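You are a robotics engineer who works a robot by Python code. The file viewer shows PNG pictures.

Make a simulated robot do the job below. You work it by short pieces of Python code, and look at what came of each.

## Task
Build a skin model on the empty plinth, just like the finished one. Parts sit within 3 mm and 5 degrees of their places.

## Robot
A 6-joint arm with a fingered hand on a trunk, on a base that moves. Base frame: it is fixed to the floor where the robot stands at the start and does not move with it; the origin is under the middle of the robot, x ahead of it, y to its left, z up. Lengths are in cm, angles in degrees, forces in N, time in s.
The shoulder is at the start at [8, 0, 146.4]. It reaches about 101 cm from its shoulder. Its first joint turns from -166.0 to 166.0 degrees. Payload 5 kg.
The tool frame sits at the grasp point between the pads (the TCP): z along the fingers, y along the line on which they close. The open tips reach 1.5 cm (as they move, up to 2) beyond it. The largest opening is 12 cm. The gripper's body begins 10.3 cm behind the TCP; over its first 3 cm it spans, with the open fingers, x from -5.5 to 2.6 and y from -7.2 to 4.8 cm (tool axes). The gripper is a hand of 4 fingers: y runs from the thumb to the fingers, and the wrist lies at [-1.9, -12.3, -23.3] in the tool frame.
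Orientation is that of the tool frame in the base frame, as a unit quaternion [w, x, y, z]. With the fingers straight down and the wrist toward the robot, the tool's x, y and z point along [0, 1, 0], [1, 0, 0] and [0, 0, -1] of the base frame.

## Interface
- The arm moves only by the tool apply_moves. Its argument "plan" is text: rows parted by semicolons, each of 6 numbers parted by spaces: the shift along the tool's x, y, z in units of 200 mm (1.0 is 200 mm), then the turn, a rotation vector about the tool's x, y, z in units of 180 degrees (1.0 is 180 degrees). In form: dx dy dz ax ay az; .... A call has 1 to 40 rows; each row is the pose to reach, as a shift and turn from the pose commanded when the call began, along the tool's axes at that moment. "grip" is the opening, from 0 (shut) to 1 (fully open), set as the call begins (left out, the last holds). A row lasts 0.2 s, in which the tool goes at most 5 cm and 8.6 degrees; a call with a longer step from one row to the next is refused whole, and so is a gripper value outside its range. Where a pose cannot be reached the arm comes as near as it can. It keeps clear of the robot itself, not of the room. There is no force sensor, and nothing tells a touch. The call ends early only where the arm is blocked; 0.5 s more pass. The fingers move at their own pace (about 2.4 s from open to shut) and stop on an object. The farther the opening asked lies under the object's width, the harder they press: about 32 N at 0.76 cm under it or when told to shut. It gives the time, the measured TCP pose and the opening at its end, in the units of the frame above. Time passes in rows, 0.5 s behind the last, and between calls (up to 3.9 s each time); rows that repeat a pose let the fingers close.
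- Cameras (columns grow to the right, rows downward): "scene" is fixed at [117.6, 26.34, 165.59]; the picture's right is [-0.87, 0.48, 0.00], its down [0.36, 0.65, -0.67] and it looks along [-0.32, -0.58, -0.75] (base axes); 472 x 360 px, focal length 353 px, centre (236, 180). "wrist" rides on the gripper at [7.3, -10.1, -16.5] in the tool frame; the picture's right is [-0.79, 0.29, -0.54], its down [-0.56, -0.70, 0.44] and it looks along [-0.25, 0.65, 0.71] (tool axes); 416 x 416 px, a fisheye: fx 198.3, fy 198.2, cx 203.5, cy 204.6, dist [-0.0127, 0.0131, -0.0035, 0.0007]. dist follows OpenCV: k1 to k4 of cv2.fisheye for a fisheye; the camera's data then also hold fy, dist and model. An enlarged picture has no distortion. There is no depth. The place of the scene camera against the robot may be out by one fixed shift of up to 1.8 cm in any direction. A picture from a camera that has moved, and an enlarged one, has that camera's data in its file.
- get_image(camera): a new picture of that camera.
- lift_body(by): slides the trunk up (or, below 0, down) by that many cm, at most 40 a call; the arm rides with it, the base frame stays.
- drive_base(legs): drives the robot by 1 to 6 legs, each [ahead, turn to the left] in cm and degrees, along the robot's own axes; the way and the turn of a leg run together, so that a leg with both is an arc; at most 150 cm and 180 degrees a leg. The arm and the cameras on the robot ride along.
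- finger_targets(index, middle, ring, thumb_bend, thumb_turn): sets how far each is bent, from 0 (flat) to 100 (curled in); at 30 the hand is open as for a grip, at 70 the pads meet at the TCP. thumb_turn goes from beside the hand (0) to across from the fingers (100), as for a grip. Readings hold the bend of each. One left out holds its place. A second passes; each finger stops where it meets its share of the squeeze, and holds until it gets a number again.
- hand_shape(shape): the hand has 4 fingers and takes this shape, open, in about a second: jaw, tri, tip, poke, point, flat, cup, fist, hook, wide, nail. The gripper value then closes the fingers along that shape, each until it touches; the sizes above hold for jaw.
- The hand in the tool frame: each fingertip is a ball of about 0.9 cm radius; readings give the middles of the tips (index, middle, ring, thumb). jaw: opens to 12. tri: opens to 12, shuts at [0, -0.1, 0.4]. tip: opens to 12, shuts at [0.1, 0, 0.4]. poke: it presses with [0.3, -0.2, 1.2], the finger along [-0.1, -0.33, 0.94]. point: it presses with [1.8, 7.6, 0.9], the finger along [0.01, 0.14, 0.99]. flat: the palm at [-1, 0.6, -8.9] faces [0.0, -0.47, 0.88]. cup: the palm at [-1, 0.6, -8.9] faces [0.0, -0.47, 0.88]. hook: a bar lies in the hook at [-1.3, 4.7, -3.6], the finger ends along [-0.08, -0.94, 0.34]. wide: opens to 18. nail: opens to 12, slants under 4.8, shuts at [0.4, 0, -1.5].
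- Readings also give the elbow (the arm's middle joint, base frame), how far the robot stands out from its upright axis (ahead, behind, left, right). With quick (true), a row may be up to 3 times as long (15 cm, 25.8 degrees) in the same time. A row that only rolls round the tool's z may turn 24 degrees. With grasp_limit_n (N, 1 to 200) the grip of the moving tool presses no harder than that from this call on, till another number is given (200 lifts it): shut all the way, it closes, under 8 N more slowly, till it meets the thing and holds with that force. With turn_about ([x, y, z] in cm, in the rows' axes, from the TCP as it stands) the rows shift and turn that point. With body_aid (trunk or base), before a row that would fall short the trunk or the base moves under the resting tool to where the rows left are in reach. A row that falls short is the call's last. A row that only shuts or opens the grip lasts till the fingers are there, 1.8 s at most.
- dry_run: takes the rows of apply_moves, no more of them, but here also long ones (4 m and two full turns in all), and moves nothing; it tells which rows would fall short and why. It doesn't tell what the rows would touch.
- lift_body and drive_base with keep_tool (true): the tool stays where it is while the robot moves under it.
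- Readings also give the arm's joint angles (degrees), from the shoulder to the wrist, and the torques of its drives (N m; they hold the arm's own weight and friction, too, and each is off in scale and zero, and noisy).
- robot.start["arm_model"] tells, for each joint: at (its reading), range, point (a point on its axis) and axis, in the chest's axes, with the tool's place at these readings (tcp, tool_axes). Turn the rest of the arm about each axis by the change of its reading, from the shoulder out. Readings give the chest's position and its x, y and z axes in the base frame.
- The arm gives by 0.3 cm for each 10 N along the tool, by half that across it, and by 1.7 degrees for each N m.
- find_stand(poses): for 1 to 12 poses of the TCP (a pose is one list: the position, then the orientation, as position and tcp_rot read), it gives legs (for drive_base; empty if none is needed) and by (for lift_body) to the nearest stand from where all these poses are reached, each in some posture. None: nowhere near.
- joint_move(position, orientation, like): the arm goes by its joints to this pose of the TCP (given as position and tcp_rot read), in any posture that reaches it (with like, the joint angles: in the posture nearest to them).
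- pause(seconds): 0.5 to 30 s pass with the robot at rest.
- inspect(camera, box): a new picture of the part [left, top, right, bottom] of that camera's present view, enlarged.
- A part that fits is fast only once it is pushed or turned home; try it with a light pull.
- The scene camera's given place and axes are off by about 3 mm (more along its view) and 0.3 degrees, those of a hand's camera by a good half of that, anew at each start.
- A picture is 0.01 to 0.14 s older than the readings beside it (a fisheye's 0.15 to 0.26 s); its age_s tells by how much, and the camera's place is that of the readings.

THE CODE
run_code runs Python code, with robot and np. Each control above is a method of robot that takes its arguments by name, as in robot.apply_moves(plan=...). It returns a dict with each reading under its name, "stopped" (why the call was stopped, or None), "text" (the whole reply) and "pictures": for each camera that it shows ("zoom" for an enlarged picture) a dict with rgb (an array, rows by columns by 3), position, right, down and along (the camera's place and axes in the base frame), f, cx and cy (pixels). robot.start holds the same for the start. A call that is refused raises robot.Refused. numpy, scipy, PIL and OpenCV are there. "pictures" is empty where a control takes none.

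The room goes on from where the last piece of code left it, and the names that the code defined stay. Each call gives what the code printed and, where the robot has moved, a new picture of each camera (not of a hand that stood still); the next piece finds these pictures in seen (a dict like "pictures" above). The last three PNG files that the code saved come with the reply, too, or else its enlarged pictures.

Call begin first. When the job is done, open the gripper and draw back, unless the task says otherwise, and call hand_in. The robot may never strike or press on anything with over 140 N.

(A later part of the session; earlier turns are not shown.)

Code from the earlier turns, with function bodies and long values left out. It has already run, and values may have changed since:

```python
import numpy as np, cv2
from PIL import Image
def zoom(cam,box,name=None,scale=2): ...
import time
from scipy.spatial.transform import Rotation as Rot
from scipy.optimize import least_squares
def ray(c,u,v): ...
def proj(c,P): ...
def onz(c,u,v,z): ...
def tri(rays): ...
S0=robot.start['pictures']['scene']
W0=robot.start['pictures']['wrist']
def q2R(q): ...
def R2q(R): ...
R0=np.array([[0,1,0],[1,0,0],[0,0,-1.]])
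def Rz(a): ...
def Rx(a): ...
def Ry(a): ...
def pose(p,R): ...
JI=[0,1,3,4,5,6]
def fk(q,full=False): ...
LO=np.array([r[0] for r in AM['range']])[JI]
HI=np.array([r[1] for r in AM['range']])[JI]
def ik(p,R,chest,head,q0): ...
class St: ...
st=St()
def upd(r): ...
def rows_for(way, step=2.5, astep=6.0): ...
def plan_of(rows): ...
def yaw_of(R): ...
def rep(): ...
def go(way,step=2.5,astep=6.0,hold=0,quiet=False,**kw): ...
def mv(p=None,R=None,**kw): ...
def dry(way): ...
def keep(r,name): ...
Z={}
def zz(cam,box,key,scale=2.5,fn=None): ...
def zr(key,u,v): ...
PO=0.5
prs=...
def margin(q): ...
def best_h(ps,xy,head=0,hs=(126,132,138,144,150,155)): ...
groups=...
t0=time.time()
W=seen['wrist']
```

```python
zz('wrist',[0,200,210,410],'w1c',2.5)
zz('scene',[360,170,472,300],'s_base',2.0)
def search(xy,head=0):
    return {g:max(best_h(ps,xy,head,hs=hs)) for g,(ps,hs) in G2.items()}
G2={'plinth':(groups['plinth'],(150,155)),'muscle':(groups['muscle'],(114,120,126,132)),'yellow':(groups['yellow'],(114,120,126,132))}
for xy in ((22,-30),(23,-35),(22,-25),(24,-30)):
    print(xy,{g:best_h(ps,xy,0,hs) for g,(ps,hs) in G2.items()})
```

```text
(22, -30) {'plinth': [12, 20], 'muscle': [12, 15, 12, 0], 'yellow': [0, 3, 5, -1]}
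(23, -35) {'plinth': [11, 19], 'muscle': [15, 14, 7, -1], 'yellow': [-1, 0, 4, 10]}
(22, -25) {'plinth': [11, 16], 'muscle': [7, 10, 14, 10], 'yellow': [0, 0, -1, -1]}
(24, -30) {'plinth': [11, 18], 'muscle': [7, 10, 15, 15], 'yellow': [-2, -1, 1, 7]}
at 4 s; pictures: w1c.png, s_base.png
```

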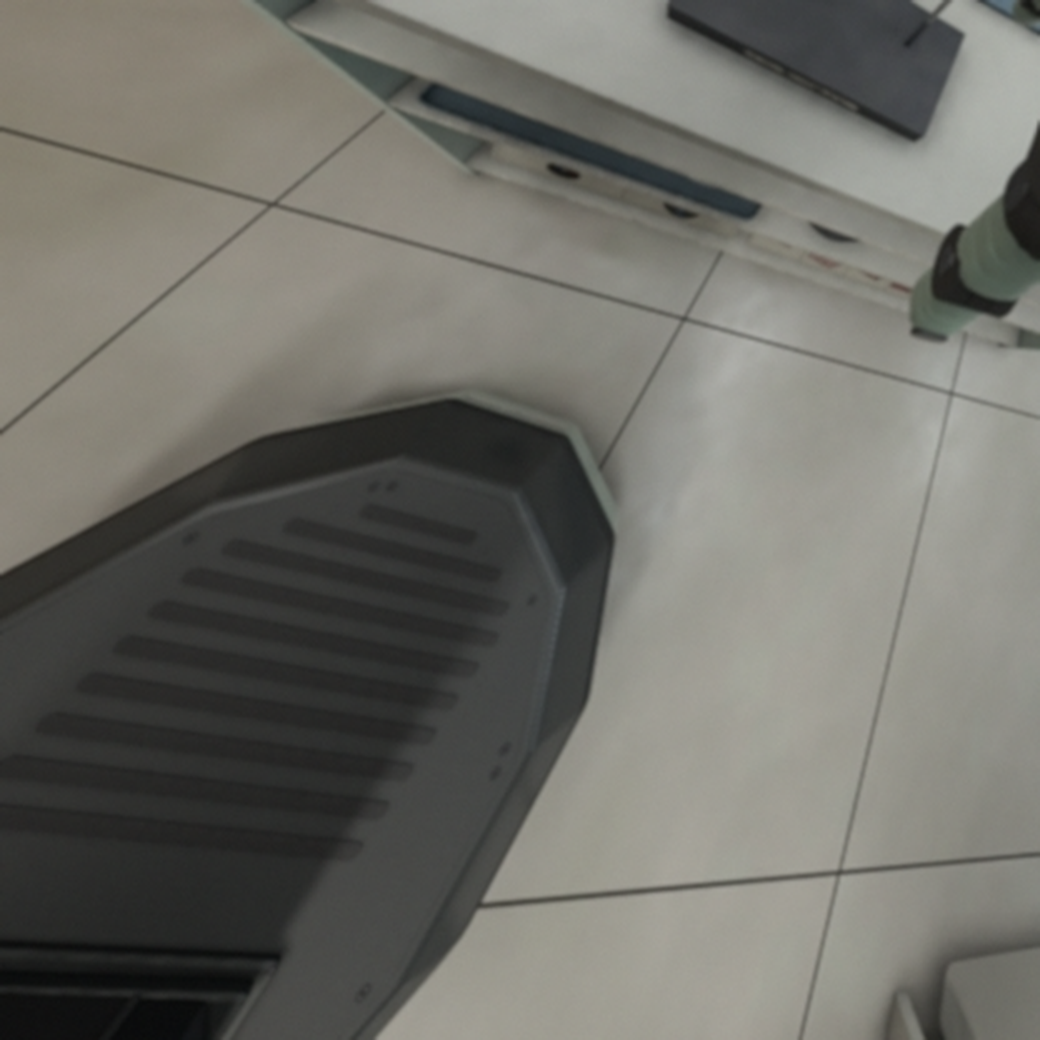

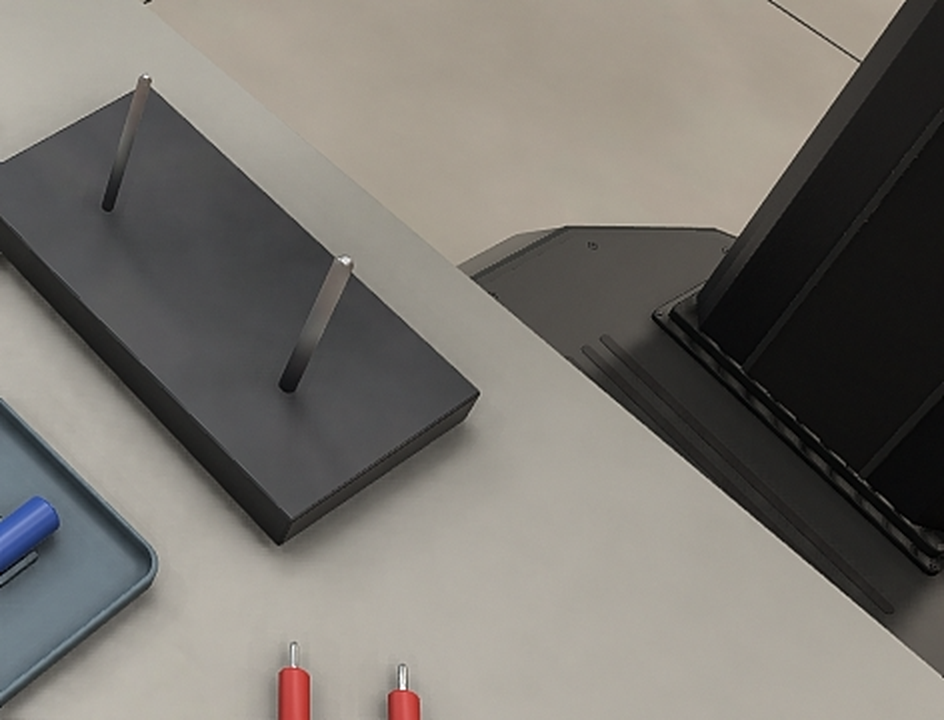

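```python
def zp(key,u,v,z):
    o,d=zr(key,u,v);return o+d*(z-o[2])/d[2]
for uv in ((0,575),(262,437),(460,393),(572,428),(616,520),(589,695),(470,925)):
    print(uv,[zp('w1c',*uv,z).round(1) for z in (5,15,25)])
for uv in ((475,175),(725,253),(1010,345)):
    print('counter foot',zp('w1c',*uv,0).round(1),zp('w1c',*uv,5).round(1))
for uv in ((375,0),(920,215)):
    print('top edge',zp('w1c',*uv,88).round(1))
print(seen['wrist']['position'])
for uv in ((330,325),(290,321),(200,320)): print(onz(seen['wrist'],*uv,0))
```

```text
(0, 575) [array([ 4.3, 33. ,  5. ]), array([ 7.6, 29.7, 15. ]), array([10.9, 26.4, 25. ])]
(262, 437) [array([18.4, 24.6,  5. ]), array([20.6, 22. , 15. ]), array([22.7, 19.4, 25. ])]
(460, 393) [array([27.8,  9.5,  5. ]), array([29.2,  8.1, 15. ]), array([30.6,  6.7, 25. ])]
(572, 428) [array([28.1, -7.1,  5. ]), array([29.5, -7.2, 15. ]), array([30.8, -7.3, 25. ])]
(616, 520) [array([ 20.2, -20.9,   5. ]), array([ 22.2, -19.9,  15. ]), array([ 24.2, -18.8,  25. ])]
(589, 695) [array([  4.2, -30.5,   5. ]), array([  7.5, -28.6,  15. ]), array([ 10.8, -26.8,  25. ])]
(470, 925) [array([-12.7, -31. ,   5. ]), array([ -8. , -29.1,  15. ]), array([ -3.4, -27.2,  25. ])]
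counter foot [53.5 33.2  0. ] [53.2 31.6  5. ]
counter foot [ 58.8 -11.9   0. ] [ 58.2 -11.7   5. ]
counter foot [ 66.8 -86.5   0. ] [ 66.  -83.5   5. ]
top edge [53.2 16.2 88. ]
top edge [ 57.4 -20.8  88. ]
[ 44.71  -7.8  128.45]
[ 111.812 -307.183    0.   ]
[  96.508 -194.558    0.   ]
[ 67.861 -84.209   0.   ]
at 4 s; pictures: none, as the robot has not moved
```

```python
for uv in ((322,148),(380,122),(425,145),(268,108),(385,100)): print(uv,onz(S0,*uv,0).round(1))
for uv in ((352,24),(390,10)): print(uv,onz(S0,*uv,90).round(1))
for xy in ((24,-32),(24.5,-34)):
    print(xy,{g:best_h(ps,xy,5,(120,126,132,138,150,155)) for g,ps in groups.items()})
```

```text
(322, 148) [-19.6 -99.9   0. ]
(380, 122) [ -74.4 -101.4    0. ]
(425, 145) [-83.6 -67.8   0. ]
(268, 108) [ -11.3 -155.6    0. ]
(385, 100) [ -97.5 -119.7    0. ]
(352, 24) [-11.  -92.5  90. ]
(390, 10) [-38.3 -95.2  90. ]
(24, -32) {'plinth': [-10, -8, -6, -3, 11, 19], 'muscle': [12, 16, 13, -1, -4, -6], 'yellow': [-1, 1, 7, -1, -4, -5], 'pink': [17, 25, 32, 39, 30, 25], 'tanA': [-7, -5, -2, 2, 14, -1], 'art': [-8, -6, -3, 0, 17, 14], 'art2': [-5, -3, -1, 5, 20, 27], 'pl-86': [-16, -16, -15, -13, -8, -6], 'pl94': [-8, -6, -4, -2, 10, 17]}
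(24.5, -34) {'plinth': [-10, -8, -5, -3, 10, 19], 'muscle': [13, 17, 12, -1, -4, -6], 'yellow': [-1, 0, 6, 0, -3, -5], 'pink': [17, 24, 32, 39, 30, 25], 'tanA': [-7, -5, -2, 2, 11, -1], 'art': [-8, -5, -3, 0, 16, 18], 'art2': [-6, -4, -1, 3, 18, 25], 'pl-86': [-17, -16, -15, -13, -8, -6], 'pl94': [-8, -6, -4, -1, 11, 18]}
at 4 s; pictures: none, as the robot has not moved
```

```python
def sync(r):
    upd(r); st.cp=st.p.copy(); st.cR=st.R.copy(); rep(); print(r['robot x, y, heading'],r['chest position']); return r
sync(robot.lift_body(by=9))
a=np.degrees(np.arctan2(-32.4,16)); d=np.hypot(32.4,16)
r=sync(robot.drive_base(legs=[[0,a],[d,0],[0,5-a]]))
print(r['text'])
```

```text
t 5.4 p [ 54.95 -15.28 120.88] err [0. 0. 0.] rerr [0. 0. 0.] w 11.98 q [  26.2   18.5    0.   127.9   16.6 -111.6  -15.3] stop None
[-0.01, -0.07, 0.1] [0.05, 0.09, 155.43]
t 14.6 p [ 72.02 -42.53 120.95] err [0. 0. 0.] rerr [0. 0. 0.] w 11.98 q [  26.2   18.5    0.   128.1   16.6 -111.7  -15.2] stop None
[16.09, -32.51, 5.2] [15.97, -32.46, 155.41]
time: 14.6
position: [72.02, -42.53, 120.95]
tcp_rot: [0.001, 0.675, 0.738, 0.0]
width: 11.98
shape: jaw
bend: [30.0, 30.0, 30.0, 30.0, 97.0]
fingertips: [[0.82, 6.83, 0.39], [-1.47, 6.87, 0.55], [-3.63, 6.91, -0.01], [-0.01, -6.91, 0.11]]
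joint angles: [26.2, 18.5, 0.0, 128.1, 16.6, -111.7, -15.2]
joint torques: [0.83, 14.15, -1.94, 7.34, 0.38, 1.81, 0.34]
elbow: [39.48, -37.61, 118.01]
trunk travel left (down, up): [-83.3, 0.7]
robot x, y, heading: [16.09, -32.51, 5.2]
stands out: [64.1, 29.6, 33.8, 33.8]
chest position: [15.97, -32.46, 155.41]
chest axes: [[0.9961, 0.0885, -0.0001], [-0.0885, 0.9961, -0.0001], [0.0001, 0.0001, 1.0]]
at 15 s; pictures: scene, wrist
```

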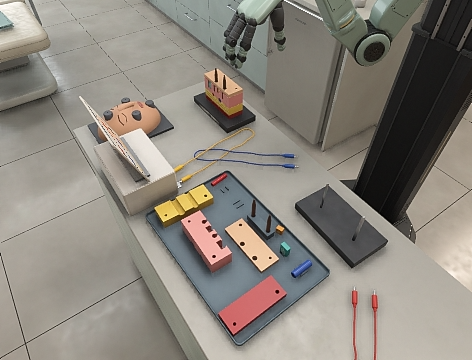

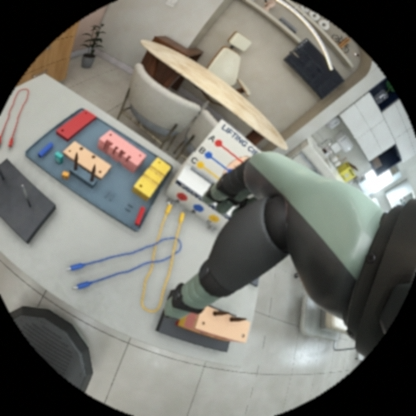

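```python
r=sync(robot.drive_base(legs=[[7.7,0]]))
zz('wrist',[150,270,270,390],'w2a'); zz('wrist',[100,140,210,250],'w2b'); zz('wrist',[20,95,150,225],'w2c')
```

```text
t 16.3 p [ 79.54 -41.79 121.07] err [0. 0. 0.] rerr [0. 0. 0.] w 11.98 q [  26.2   18.5    0.   128.1   16.6 -111.8  -15.2] stop None
[23.65, -31.93, 5.1] [23.6, -31.78, 155.38]
at 16 s; pictures: scene, wrist, w2a.png, w2b.png, w2c.png
```

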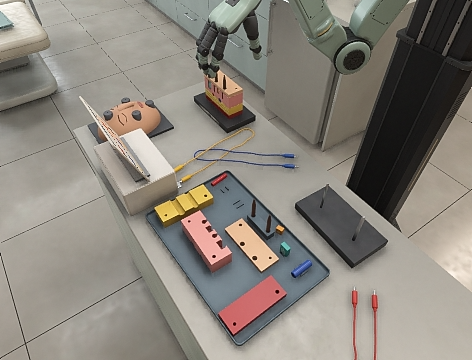

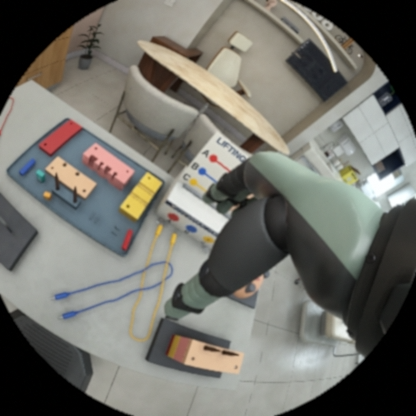

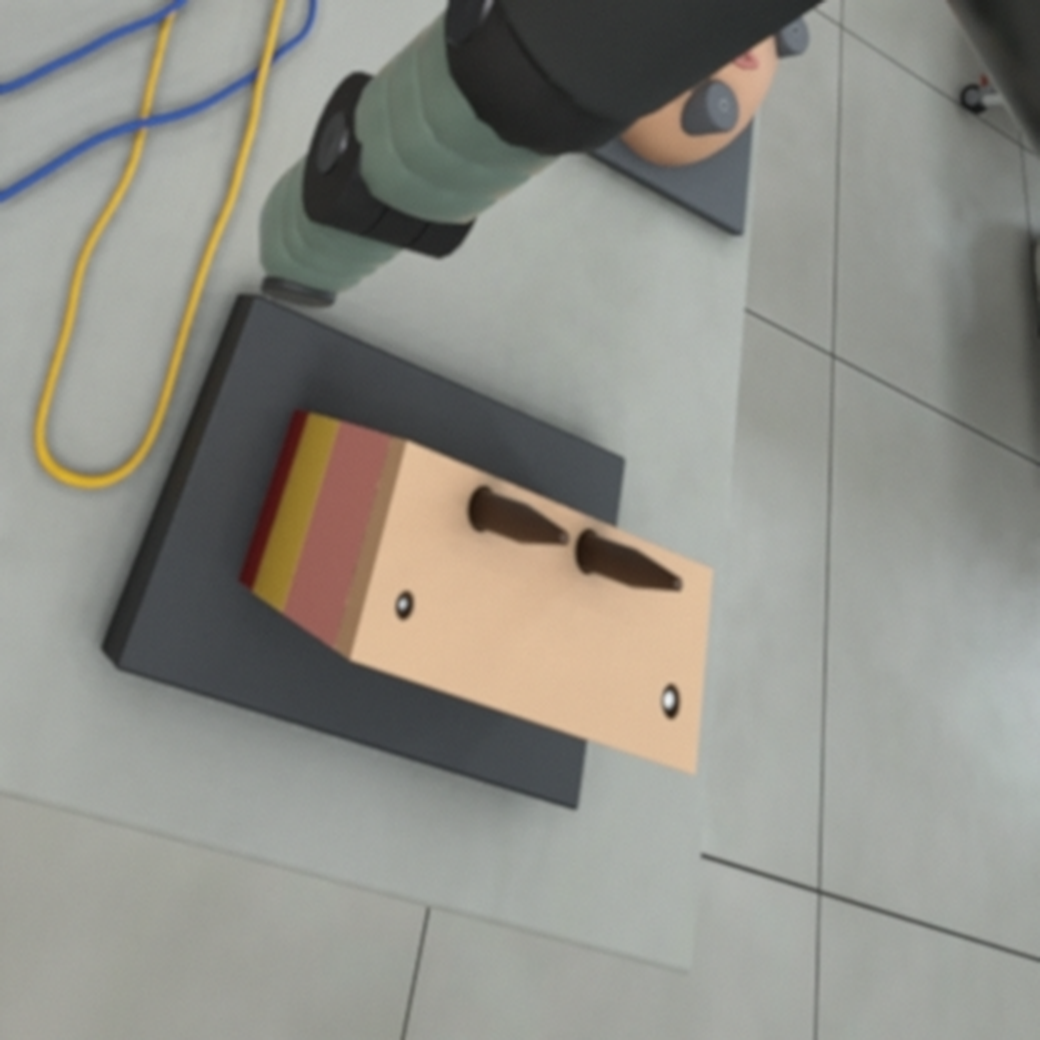

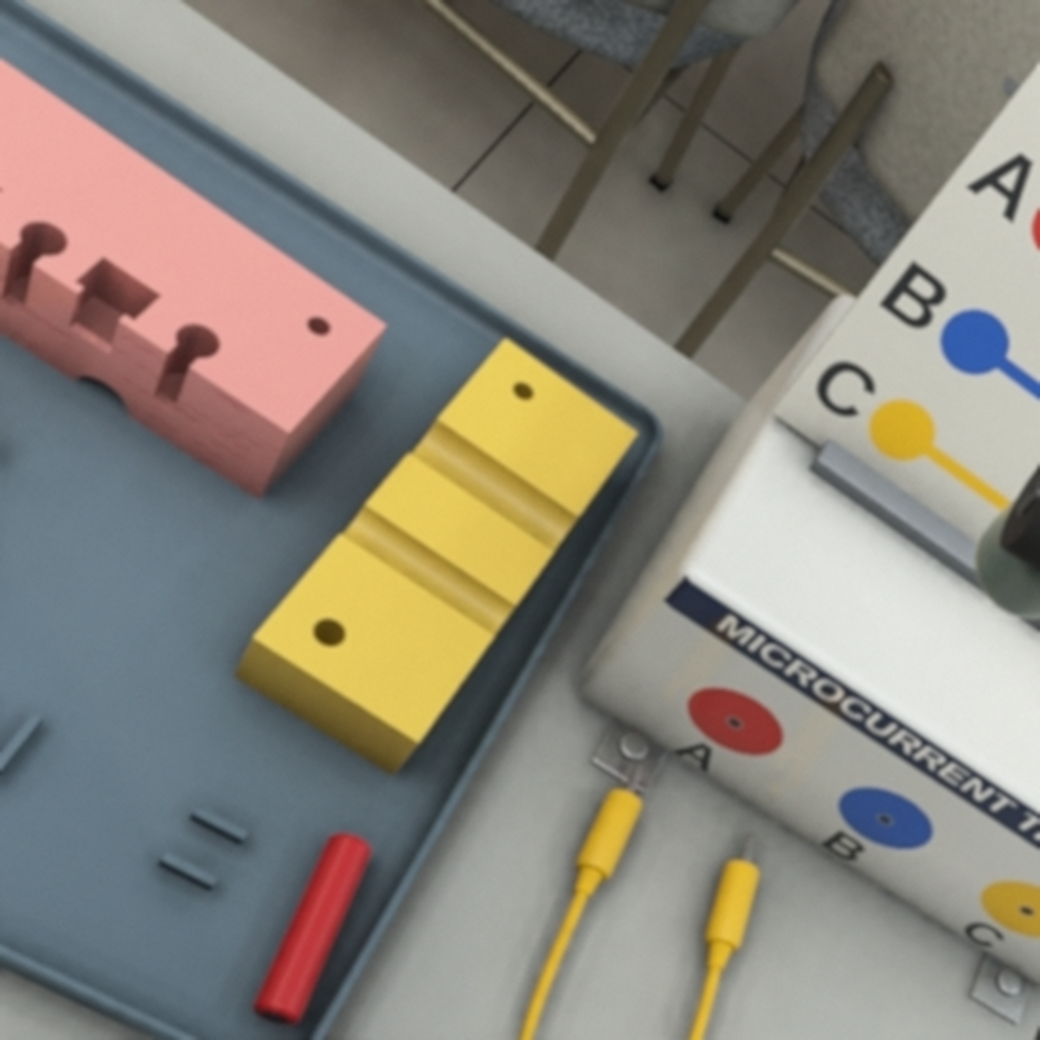

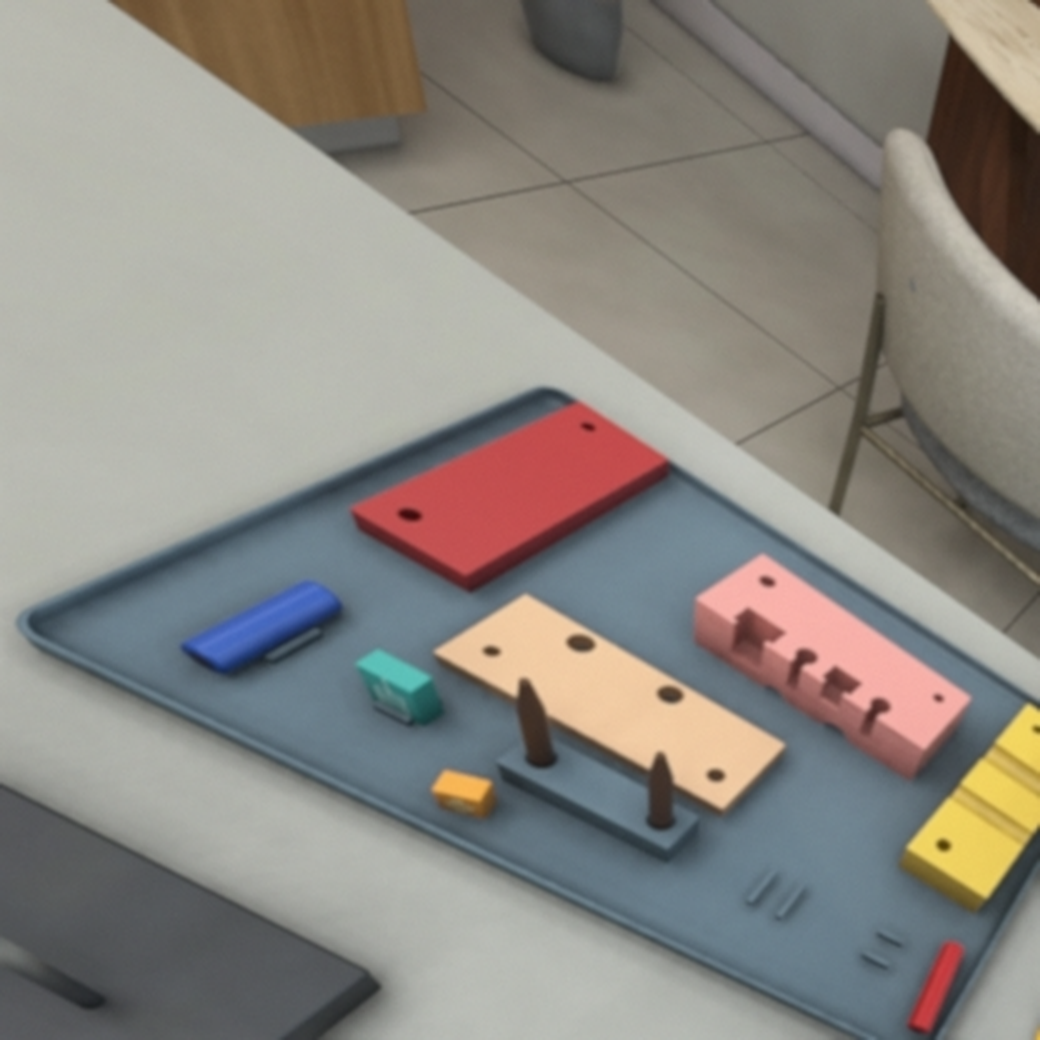

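```python
def camnow(cam='wrist'):
    if cam=='scene': return S0
    c=dict(W0); c['position']=st.p+st.R@CP; 
    for k,v in zip(('right','down','along'),CR.T): c[k]=st.R@v
    return c
_R=q2R(robot.start['tcp_rot']); CP=_R.T@(W0['position']-np.array(robot.start['position'])); CR=_R.T@np.c_[W0['right'],W0['down'],W0['along']]
print(CP,CR)
def look(P,size,key,cam='wrist',scale=2.5,fn=None):
    c=camnow(cam);P=np.array(P,float);u,v=proj(c,P);d=np.linalg.norm(P-c['position'])
    if cam=='wrist':
        h=max(198*size/2/d,20);W=H=416
    else:
        h=max(353*size/2/((P-c['position'])@c['along']),20);W,H=472,360
    return zz(cam,[max(0,u-h),max(0,v-h),min(W,u+h),min(H,v+h)],key,scale,fn)
def chk(p,R,h=None):
    ch=st.chest.copy()
    if h: ch[2]=h
    q,e=ik(p,R,ch,st.head,st.q); return q.round(0),round(e,2),round(margin(q),1)
PARTS={'muscle':[98,1,89.5],'yellow':[100,-31,90.5],'pink':[100,-17,92],'tan':[91,-13,89.3],'plinth':[68.3,-6.3,92]}
for p,a in (([88,-28,110],5),([92,-10,108],5),([75,-18,112],5),([85,-5,108],50),([85,-25,108],-40),([80,-10,108],90)):
    print(p,a,chk(p,Rz(a)@R0),chk(p,Rz(a)@R0,148))
```

```text
[  7.261 -10.343 -16.486] [[-0.79  -0.559 -0.252]
 [ 0.286 -0.7    0.655]
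 [-0.542  0.445  0.713]]
[88, -28, 110] 5 (array([  5.,  15.,   0., 110.,   3., -88.,  -4.]), np.float64(0.0), np.float64(27.1)) (array([  5.,  21.,   0., 116.,   3., -99.,  -3.]), np.float64(0.0), np.float64(15.5))
[92, -10, 108] 5 (array([-15.,  23.,   0.,  94.,  -9., -81.,  14.]), np.float64(0.0), np.float64(34.1)) (array([-15.,  28.,   0., 100.,  -9., -91.,  12.]), np.float64(0.0), np.float64(23.6))
[75, -18, 112] 5 (array([-13.,   2.,   0., 131.,  -8., -97.,   9.]), np.float64(0.0), np.float64(16.1)) (array([ -13.,   11.,    0.,  137.,   -8., -111.,    7.]), np.float64(0.0), np.float64(4.1))
[85, -5, 108] 50 (array([-13.,  20.,   0.,  98.,  19., -86., -28.]), np.float64(0.0), np.float64(29.0)) (array([-13.,  25.,   0., 104.,  19., -96., -24.]), np.float64(0.0), np.float64(18.6))
[85, -25, 108] -40 (array([-11.,  14.,   0., 108., -30., -98.,  46.]), np.float64(0.0), np.float64(17.4)) (array([ -11.,   19.,    0.,  114.,  -32., -108.,   40.]), np.float64(0.0), np.float64(7.4))
[80, -10, 108] 90 (array([  -5.,   22.,    0.,   95.,   38., -106.,  -66.]), np.float64(0.0), np.float64(9.2)) (array([  -5.,   27.,    0.,  101.,   41., -114.,  -58.]), np.float64(0.0), np.float64(0.9))
at 16 s; pictures: none, as the robot has not moved
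```

```python
LOG=[]
def logcam(z):
    Rc=np.c_[z['right'],z['down'],z['along']]
    LOG.append(dict(cp=st.cp.copy(),cR=st.cR.copy(),p=st.p.copy(),R=st.R.copy(),pc=np.array(z['position']),Rc=Rc,q=st.q.copy(),chest=st.chest.copy()))
    print('cam in tool (meas)',st.R.T@(z['position']-st.p),'(cmd)',st.cR.T@(z['position']-st.cp),'rot meas',np.degrees(Rot.from_matrix(st.R.T@Rc@CR.T).as_rotvec()).round(2),'cmd',np.degrees(Rot.from_matrix(st.cR.T@Rc@CR.T).as_rotvec()).round(2))
def shots(tag,names,size=22):
    for n in names: z=look(PARTS[n],size,tag+'_'+n,fn='tmp.jpg')
    logcam(z)
def sheet(keys,fn,w=3,s=416):
    ims=[cv2.resize(Z[k]['rgb'],(s,s)) for k in keys]
    while len(ims)%w: ims.append(np.zeros_like(ims[0]))
    Image.fromarray(np.vstack([np.hstack(ims[i:i+w]) for i in range(0,len(ims),w)])).save(fn)
go([([82,-32,118],Rz(5)@R0),([88,-28,110],Rz(5)@R0)],hold=3); shots('A',['muscle','yellow','pink','tan','plinth'])
mv([92,-10,108],Rz(5)@R0,hold=3); shots('B',['muscle','yellow','pink','tan','plinth'])
mv([85,-5,108],Rz(50)@R0,hold=3); shots('C',['muscle','yellow','pink','tan','plinth'])
mv([80,-10,110],Rz(90)@R0,hold=3); shots('D',['muscle','yellow','pink','tan','plinth'])
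mv([75,-18,112],Rz(5)@R0,hold=3); shots('E',['muscle','yellow','pink','tan','plinth'])
mv([85,-25,108],Rz(-40)@R0,hold=3); shots('F',['muscle','yellow','pink','tan','plinth'])
sheet([t+'_'+n for t in 'ABC' for n in PARTS],'s1.png',5,330)
sheet([t+'_'+n for t in 'DEF' for n in PARTS],'s2.png',5,330)
```

```text
t 19.0 p [ 88.11 -27.97 109.88] err [ 0.11  0.03 -0.12] rerr [0.   0.   0.19] w 11.98 q [  5.2  14.8   0.  109.8   3.1 -87.7  -4.3] stop None
cam in tool (meas) [  7.344 -10.217 -16.39 ] (cmd) [  7.331 -10.13  -16.27 ] rot meas [ 0.18 -0.16 -0.02] cmd [ 0.18 -0.16 -0.21]
t 21.3 p [ 92.15  -9.98 107.89] err [ 0.15  0.02 -0.11] rerr [0.   0.   0.19] w 11.98 q [-15.3  23.1   0.   93.4  -9.3 -80.7  13.8] stop None
cam in tool (meas) [  7.386 -10.123 -16.39 ] (cmd) [  7.359  -9.997 -16.28 ] rot meas [ 0.16 -0.16 -0.08] cmd [ 0.16 -0.16 -0.27]
t 23.7 p [ 85.13  -4.78 107.81] err [ 0.13  0.22 -0.19] rerr [0.08 0.22 0.12] w 11.98 q [-12.8  20.3   0.   97.8  18.9 -85.8 -28. ] stop None
cam in tool (meas) [  7.277 -10.259 -16.489] (cmd) [  7.235 -10.    -16.34 ] rot meas [ 0.04 -0.1  -0.04] cmd [ 0.12  0.11 -0.16]
t 25.8 p [ 80.06  -9.93 110.07] err [0.06 0.07 0.07] rerr [0. 0. 0.] w 11.98 q [  -4.6   23.4    0.    96.7   38.6 -108.2  -63.9] stop None
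cam in tool (meas) [  7.29 -10.13 -16.39] (cmd) [  7.23 -10.06 -16.46] rot meas [ 0.12 -0.09 -0.14] cmd [ 0.12 -0.09 -0.14]
t 29.5 p [ 75.14 -18.02 111.84] err [ 0.14 -0.02 -0.16] rerr [-0.01  0.16 -0.06] w 11.98 q [-12.3   2.3   0.  130.7  -7.5 -96.8   9.3] stop None
cam in tool (meas) [  7.222 -10.062 -16.471] (cmd) [  7.198  -9.87  -16.34 ] rot meas [ 0.2  -0.09 -0.07] cmd [ 0.36 -0.09 -0.02]
t 31.8 p [ 85.19 -24.98 107.71] err [ 0.19  0.02 -0.29] rerr [-0.05  0.1   0.16] w 11.98 q [-10.8  14.    0.  107.1 -30.1 -97.3  45.6] stop None
cam in tool (meas) [  7.284 -10.089 -16.455] (cmd) [  7.423  -9.962 -16.16 ] rot meas [ 0.17 -0.05  0.04] cmd [ 0.22 -0.15 -0.12]
at 32 s; pictures: scene, wrist, s1.png, s2.png
```

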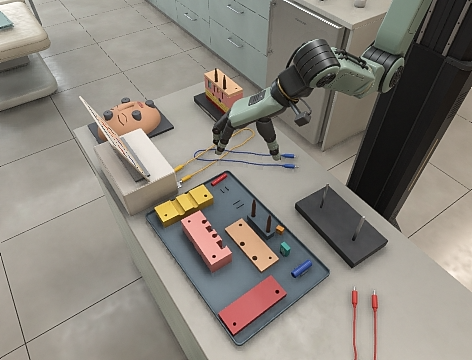

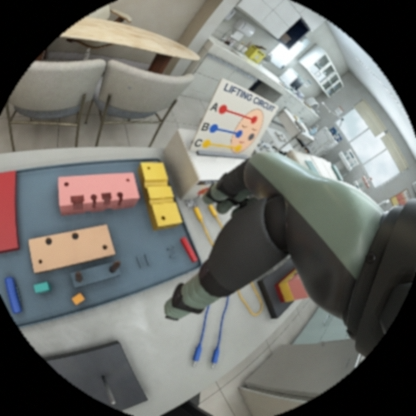

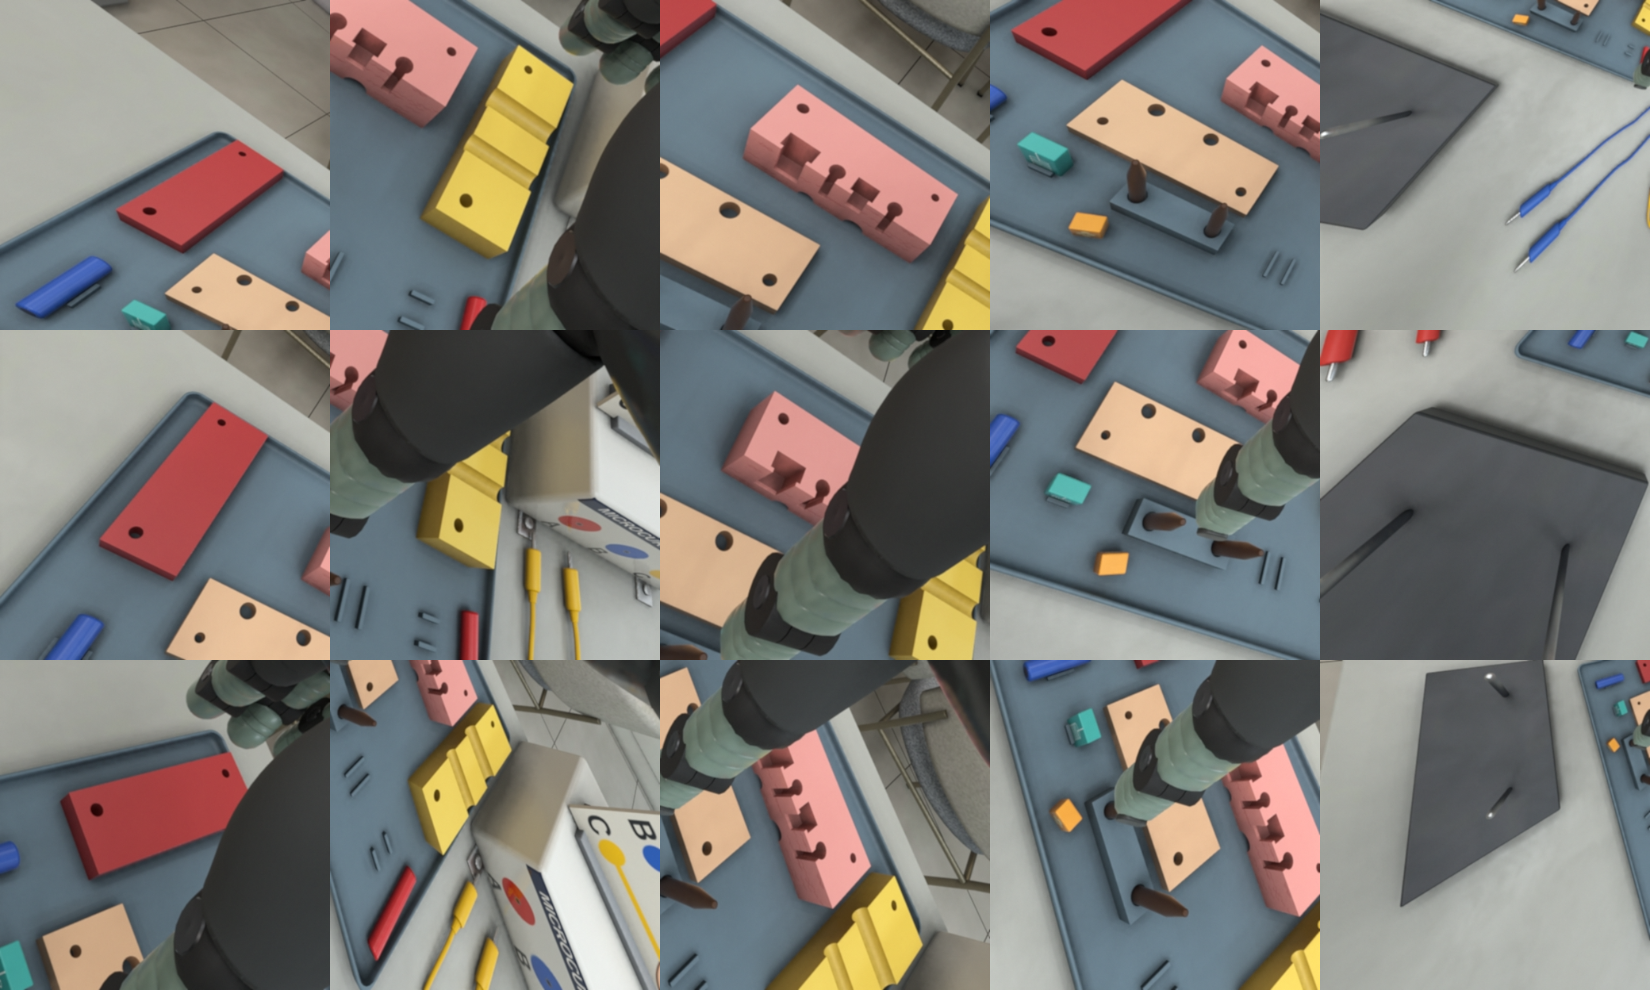

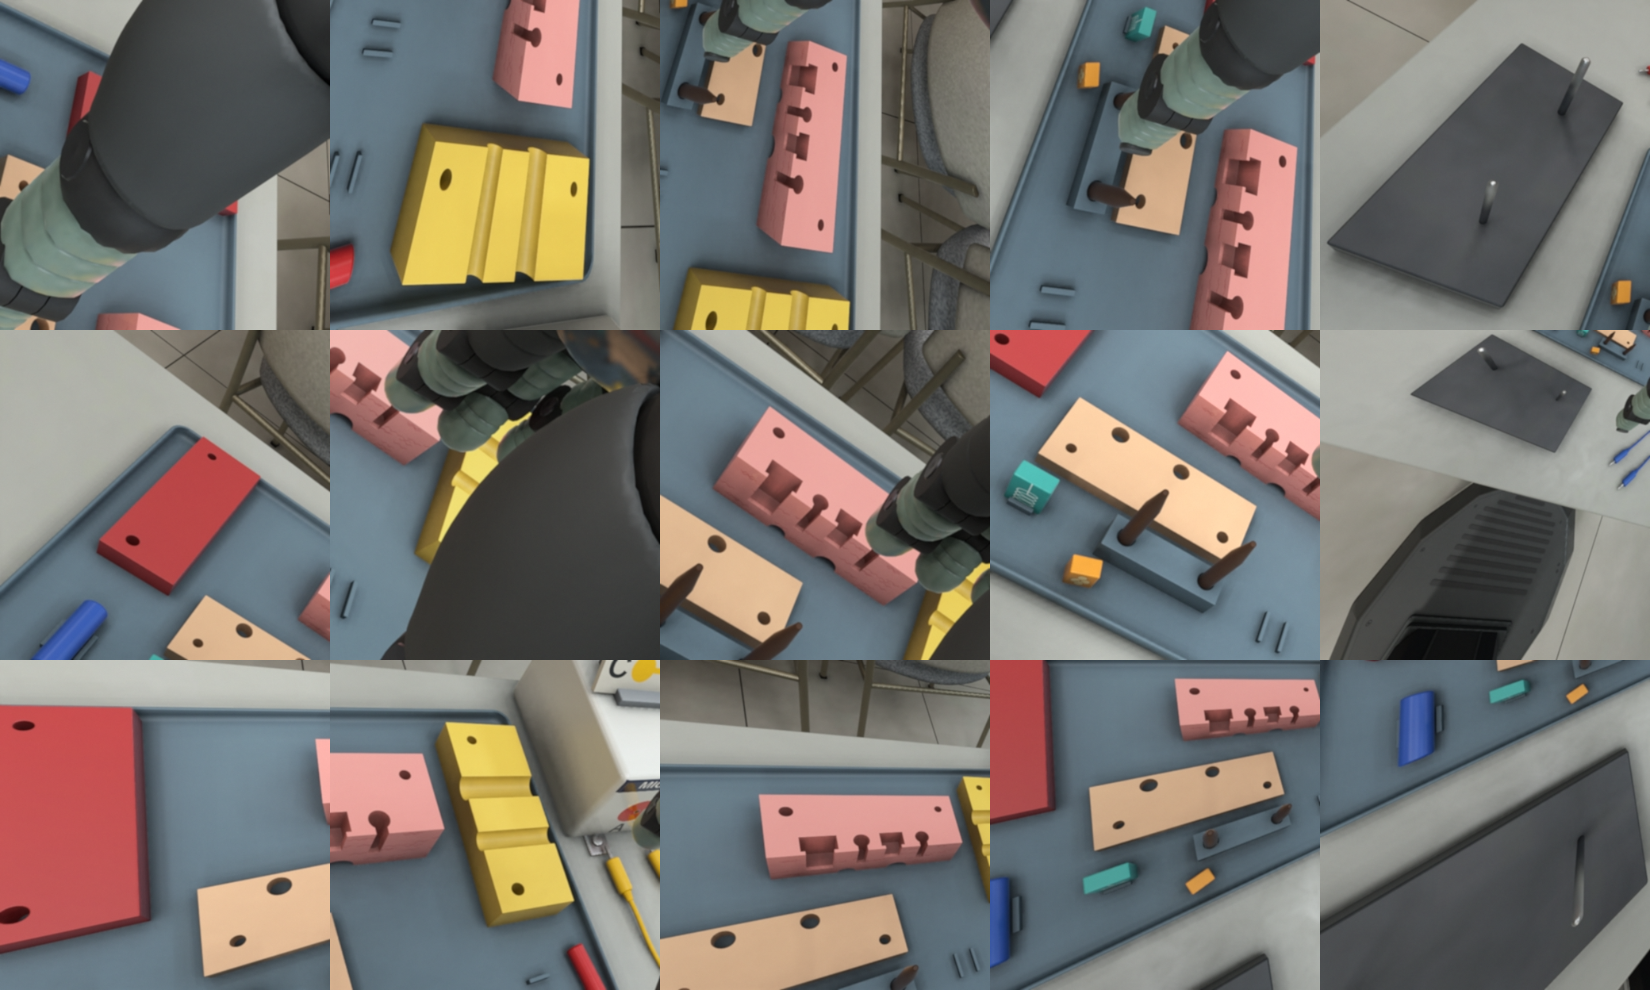

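```python
def sr(key,u,v,s=330): return ray(Z[key],(u+.5)*416/s,(v+.5)*416/s)
obs={'tan':{'A':((251,191),(112,121)),'E':((232,207),(81,118)),'F':((277,125),(128,165))},
'muscle':{'A':((149,211),(242,154)),'B':((135,202),(221,92)),'C':((96,149),(225,113)),'E':((132,210),(211,126))},
'pink':{'A':((143,108),(275,197)),'D':((175,67),(161,225)),'F':((125,151),(278,149))},
'yellow':{'A':((136,200),(198,69)),'D':((115,179),(244,189)),'F':((187,228),(141,80))}}
H={}
for n,o in obs.items():
    b=tri([sr(t+'_'+n,*uv[0]) for t,uv in o.items()]);s=tri([sr(t+'_'+n,*uv[1]) for t,uv in o.items()])
    H[n]=(b[0],s[0]);d=b[0]-s[0];print(n,b,s,np.linalg.norm(d),np.degrees(np.arctan2(d[1],d[0]))-90)
# corners
for n,key,cs in (('tan','A_tan',((77,125),(131,80),(288,166),(257,213))),('muscle','B_muscle',((99,209),(213,73),(268,106),(173,243)))):
    zt=(H[n][0][2]+H[n][1][2])/2;c=(H[n][0]+H[n][1])/2;d=H[n][0]-H[n][1];yaw=np.degrees(np.arctan2(d[1],d[0]))-90
    for uv in cs:
        o,dd=sr(key,*uv);P=o+dd*(zt-o[2])/dd[2];print(n,Rz(-yaw)@(P-c))
for n in ('muscle','yellow','pink','tan','plinth'): look(PARTS[n],22,'S_'+n,cam='scene',fn='tmp.jpg')
```

```text
tan (array([ 90.702, -18.181,  89.672]), [0.029, 0.028, 0.024]) (array([89.081, -6.308, 89.596]), [0.048, 0.022, 0.032]) 11.984262413692848 -172.2280317149601
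muscle (array([92.415,  1.876, 89.951]), [0.024, 0.059, 0.069, 0.034]) (array([104.371,   3.522,  89.891]), [0.034, 0.073, 0.032, 0.093]) 12.068976577218153 -262.16429843138025
pink (array([101.756, -11.618,  92.301]), [0.045, 0.05, 0.016]) (array([102.583, -23.649,  92.6  ]), [0.049, 0.047, 0.023]) 12.063148521306488 3.9321069680036516
yellow (array([ 95.132, -30.405,  90.676]), [0.075, 0.067, 0.059]) (array([107.046, -29.386,  90.962]), [0.055, 0.054, 0.016]) 11.961090134604566 -265.1087257240282
tan [ 1.589 -7.389  0.   ]
tan [-3.881 -7.438  0.   ]
tan [-3.877  7.509  0.   ]
tan [1.489 7.511 0.   ]
muscle [1.5   7.517 0.   ]
muscle [ 1.459 -7.345  0.   ]
muscle [-4.141 -7.446  0.   ]
muscle [-3.803  7.414  0.   ]
at 32 s; pictures: 071_zoom.png, 072_zoom.png, 073_zoom.png
```

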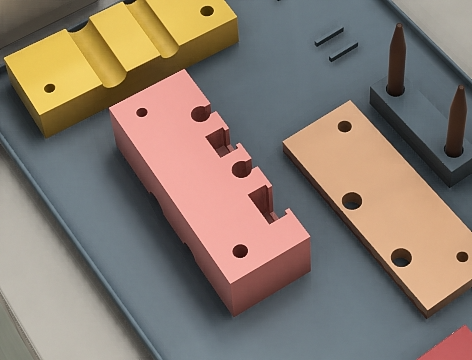

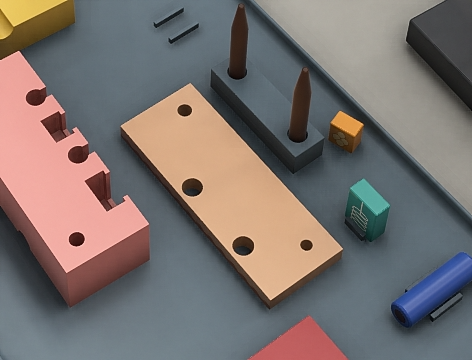

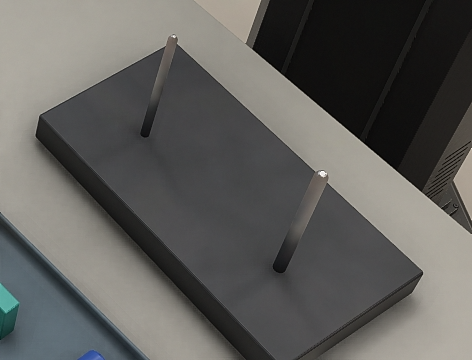

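```python
from scipy import ndimage as ndi
def seg(a,b,n=None,m=0.08):
    a=np.array(a,float);b=np.array(b,float);L=np.linalg.norm(b-a);n=n or max(3,int(L*1.5))
    t=np.linspace(m,1-m,n)[:,None];return a+(b-a)*t,np.tile((b-a)/L,(n,1))
def circ(c,r,n=12,a0=0,a1=360):
    t=np.radians(np.linspace(a0,a1,n,endpoint=(a1-a0<360)));return np.array(c,float)+r*np.c_[np.cos(t),np.sin(t),0*t],np.c_[-np.sin(t),np.cos(t),0*t]
def cat(l): return np.vstack([a for a,b in l]),np.vstack([b for a,b in l])
def ccam(z,cw=None,cs=None,cv=None):
    c={k:z[k] for k in z if k in('f','cx','cy','fy','dist','model')}
    Rc=np.c_[z['right'],z['down'],z['along']];u,_,vt=np.linalg.svd(Rc);Rc=u@vt;p=np.array(z['position'],float)
    d=(CS if cs is None else cs) if z['cam']=='scene' else (CW if cw is None else cw)
    if cv is not None: d=d+cv
    p=p+Rc@d[:3];Rc=Rc@Rot.from_rotvec(np.radians(d[3:6])).as_matrix()
    c.update(position=p,right=Rc[:,0],down=Rc[:,1],along=Rc[:,2]);return c
CW=np.zeros(6);CS=np.zeros(6)
def prep(z):
    if 'fl' not in z: z['fl']=ndi.gaussian_filter(z['rgb'].astype(float),(0.8,0.8,0))
    return z['fl']
def find_edges(z,c,P,T,rng,thr=5):
    im=prep(z);u=np.atleast_2d(proj(c,P));t=np.atleast_2d(proj(c,P+0.01*T))-u;t/=np.linalg.norm(t,axis=1)[:,None];n=np.c_[-t[:,1],t[:,0]]
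    s=np.arange(-rng-1,rng+1.01,0.25);Hh,Ww=im.shape[:2]
    acc=0
    for o in (-1,0,1):
        xy=u[:,None,:]+s[None,:,None]*n[:,None,:]+o*t[:,None,:]
        acc=acc+np.stack([ndi.map_coordinates(im[...,k],[xy[...,1]-.5,xy[...,0]-.5],order=1,mode='nearest') for k in range(3)],-1)/3
    g=np.linalg.norm(acc[:,4:]-acc[:,:-4],axis=2);s2=s[2:-2];g=ndi.gaussian_filter1d(g,2,axis=1)
    i=g.argmax(1);ok=(i>0)&(i<len(s2)-1)&(g.max(1)>thr)&(u[:,0]>rng+2)&(u[:,0]<Ww-rng-2)&(u[:,1]>rng+2)&(u[:,1]<Hh-rng-2)&((P-c['position'])@c['along']>1)
    i=np.clip(i,1,len(s2)-2);k=np.arange(len(u));a,b,cc=g[k,i-1],g[k,i],g[k,i+1];off=s2[i]+0.25*0.5*(a-cc)/np.minimum(a-2*b+cc,-1e-9)
    q=u+off[:,None]*n
    # colours on both sides
    cols=[np.stack([ndi.map_coordinates(im[...,k],[(q+sg*3*n)[:,1]-.5,(q+sg*3*n)[:,0]-.5],order=1,mode='nearest') for k in range(3)],-1) for sg in (-1,1)]
    return q,n,ok,cols
def warm(cols,d=25): return np.maximum(cols[0][:,0]-cols[0][:,2],cols[1][:,0]-cols[1][:,2])>d
def Tf(ps,P,T=None):
    R=Rz(ps[3])
    if len(ps)>4: R=Rx(ps[4])@Ry(ps[5])@R
    return (P@R.T+np.array(ps[:3])) if T is None else (P@R.T+np.array(ps[:3]),T@R.T)
def plate_curves(n,g):
    xb,xf,hl,rb,rs=g[:5]
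    l=[seg([xb,-hl,0],[xb,hl,0],14) if n!='yellow' else cat([seg([xb,-hl,0],[xb,-3.8,0],6),seg([xb,3,0],[xb,hl,0],6)]),seg([xb,hl,0],[xf,hl,0],7),seg([xb,-hl,0],[xf,-hl,0],7),circ([0,6,0],rb),circ([0,-6,0],rs)]
    if n=='yellow': l+=[seg([xf,-hl,0],[xf,-3.8,0],6),seg([xf,3,0],[xf,hl,0],6)]
    elif n=='pink': l+=[seg([xf,-hl,0],[xf,-5.5,0],3),seg([xf,6.2,0],[xf,hl,0],3)]
    else: l+=[seg([xf,-hl,0],[xf,hl,0],14)]
    return cat(l)
def overlay(key,Ps,fn=None,scale=2.5,cv=None,pts=None):
    z=Z[key];c=ccam(z,cv=cv);im=cv2.resize(z['rgb'],None,fx=scale,fy=scale,interpolation=cv2.INTER_CUBIC)
    for u in np.atleast_2d(proj(c,Ps)):
        if np.all(np.abs(u)<5000): cv2.circle(im,(int(round((u[0]*scale-.5)*8)),int(round((u[1]*scale-.5)*8))),12,(0,255,0),-1,cv2.LINE_AA,3)
    if fn: Image.fromarray(im).save(fn)
    return im
PP={}
for n,(b,s) in H.items():
    d=b-s;PP[n]=np.r_[(b+s)/2,np.degrees(np.arctan2(d[1],d[0]))-90]
G=np.array([1.5,-3.9,7.5,0.52,0.42])
# rough scene offset
def f(x):
    c=lambda k:ccam(Z[k],cs=np.r_[x,0,0,0])
    return np.r_[proj(c('S_tan'),H['tan'][0])-[185,110.5],proj(c('S_tan'),H['tan'][1])-[307,245],proj(c('S_pink'),H['pink'][0])-[240,251],proj(c('S_pink'),H['pink'][1])-[142,112],proj(c('S_pink'),H['yellow'][0])-[207,11],proj(c('S_pink'),H['yellow'][1])-[50,88.5]]
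s=least_squares(f,np.zeros(3));print(s.x,s.fun);CS=np.r_[s.x,0,0,0]
USE={'muscle':'ABCEFS','yellow':'ADFS','pink':'ADEFS','tan':'ABEFS'}
names=list(USE);tags='ABCDEF'
def unpack(x):
    return x[:6],x[6:12],x[12:17],{n:x[17+4*i:21+4*i] for i,n in enumerate(names)},{t:x[33+6*i:39+6*i] for i,t in enumerate(tags)}
x=np.r_[CW,CS,G,np.concatenate([PP[n] for n in names]),np.zeros(36)]
for rng in (5,3,2):
    cw,cs,g,pp,cvs=unpack(x);M=[]
    for n in names:
        for t in USE[n]:
            z=Z[t+'_'+n];P,T=Tf(pp[n],*plate_curves(n,g));q,nn,ok,cols=find_edges(z,ccam(z,cw,cs,cvs.get(t)),P,T,rng);ok&=warm(cols);M.append((n,t,q,nn,ok))
    def res(x):
        cw,cs,g,pp,cvs=unpack(x);o=[];cur={n:Tf(pp[n],plate_curves(n,g)[0]) for n in names}
        for n,t,q,nn,ok in M:
            o.append((((proj(ccam(Z[t+'_'+n],cw,cs,cvs.get(t)),cur[n])-q)*nn).sum(1))[ok]/1.0)
        o.append(cw/np.r_[[.15]*3,[.15]*3]);o.append(cs/np.r_[[1.5]*3,[.3]*3])
        for t in tags:o.append(cvs[t]/np.r_[[.04]*3,[.06]*3])
        return np.concatenate(o)
    s=least_squares(res,x,loss='soft_l1',f_scale=1.0,max_nfev=15);x=s.x;print(rng,len(s.fun),np.median(abs(s.fun)))
cw,cs,g,pp,cvs=unpack(x);print('cw',cw,'cs',cs,'g',g);print(pp);print(cvs)
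```

```text
[ 0.69   0.068 -1.229] [ 1.197 -2.568  0.787 -2.81  -0.733  2.611  1.61  -1.288 -2.302  3.289 -0.774  1.08 ]
5 1223 0.13883014571966257
3 1236 0.13694038161610664
2 1236 0.1370410708978198
cw [ 0.056  0.026  0.033 -0.083  0.001  0.01 ] cs [ 0.604 -0.042 -0.823  0.011  0.078 -0.107] g [ 1.607 -3.998  7.504  0.444  0.341]
{'muscle': array([  98.388,    2.571,   89.946, -262.248]), 'yellow': array([ 100.842,  -29.85 ,   91.175, -265.655]), 'pink': array([102.028, -17.728,  92.583,   5.   ]), 'tan': array([  89.89 ,  -12.34 ,   89.569, -172.297])}
{'A': array([ 0.019, -0.009, -0.019,  0.012, -0.001, -0.014]), 'B': array([-0.017, -0.021, -0.008,  0.019, -0.04 ,  0.011]), 'C': array([ 0.004,  0.018,  0.002, -0.019,  0.012, -0.016]), 'D': array([ 0.001,  0.002,  0.027,  0.012, -0.008,  0.005]), 'E': array([-0.002,  0.017, -0.026, -0.042,  0.001,  0.126]), 'F': array([-0.001, -0.005,  0.032,  0.001,  0.034, -0.051])}
at 32 s; pictures: none, as the robot has not moved
```

```python
CW,CS,G=cw.copy(),cs.copy(),g.copy();PP={n:v.copy() for n,v in pp.items()}
def zr(key,u,v):
    z=Z[key];s=z['scale'];return ray(ccam(z),(u+.5)/s,(v+.5)/s)
def sr(key,u,v,s=330): return ray(ccam(Z[key]),(u+.5)*416/s,(v+.5)*416/s)
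for k,(a,b) in prs.items(): print(k,*tri([zr('w1a',*a),zr('s_pl',*b)]))
mv([72,-12,112],Rz(4)@R0,hold=3); logcam(look([69.3,-6.4,94],24,'G_plinth',fn='tmp.jpg'))
mv([68,-10,110],Rz(30)@R0,hold=3); logcam(look([69.3,-6.4,94],24,'H_plinth',fn='tmp.jpg'))
mv([76,-2,110],Rz(60)@R0,hold=3); logcam(look([69.3,-6.4,94],24,'I_plinth',fn='tmp.jpg'))
sheet(['G_plinth','H_plinth','I_plinth'],'s1.png',3,550)
```

```text
pl_back_left [72.924  5.085 90.557] [0.005, 0.005]
pl_front_left [61.142  4.287 90.566] [0.004, 0.004]
pl_back_right [ 74.352 -16.728  90.539] [0.016, 0.016]
big_base [68.513 -0.139 90.629] [0.004, 0.004]
big_top [ 68.532  -0.185 100.177] [0.003, 0.003]
sm_base [ 69.298 -12.148  90.636] [0.0, 0.0]
sm_top [ 69.343 -12.16  100.111] [0.003, 0.003]
t 34.1 p [ 72.07 -12.11 111.98] err [ 0.07 -0.11 -0.02] rerr [-0.17  0.16  0.05] w 11.98 q [-24.5   2.    0.  131.3 -15.3 -98.9  18.5] stop None
cam in tool (meas) [  7.235 -10.129 -16.42 ] (cmd) [  7.157 -10.025 -16.41 ] rot meas [ 0.08 -0.16 -0.06] cmd [ 0.25 -0.32 -0.11]
t 36.0 p [ 68.08 -10.08 110.03] err [ 0.08 -0.08  0.03] rerr [-0.06 -0.1   0.16] w 11.98 q [-20.8  -3.8   0.  133.4   2.5 -92.7  -3.4] stop None
cam in tool (meas) [  7.203 -10.181 -16.423] (cmd) [  7.094 -10.188 -16.43 ] rot meas [ 0.18 -0.01 -0.12] cmd [ 0.12 -0.11 -0.27]
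t 37.8 p [ 76.01  -2.01 109.88] err [ 0.01 -0.01 -0.12] rerr [-0.08  0.14 -0.02] w 11.99 q [-18.4  14.    0.  111.3  20.9 -93.8 -29.1] stop None
cam in tool (meas) [  7.349  -9.99  -16.475] (cmd) [  7.315  -9.95  -16.39 ] rot meas [ 0.17 -0.11  0.01] cmd [ 0.31 -0.03  0.02]
at 38 s; pictures: scene, wrist, s1.png
```

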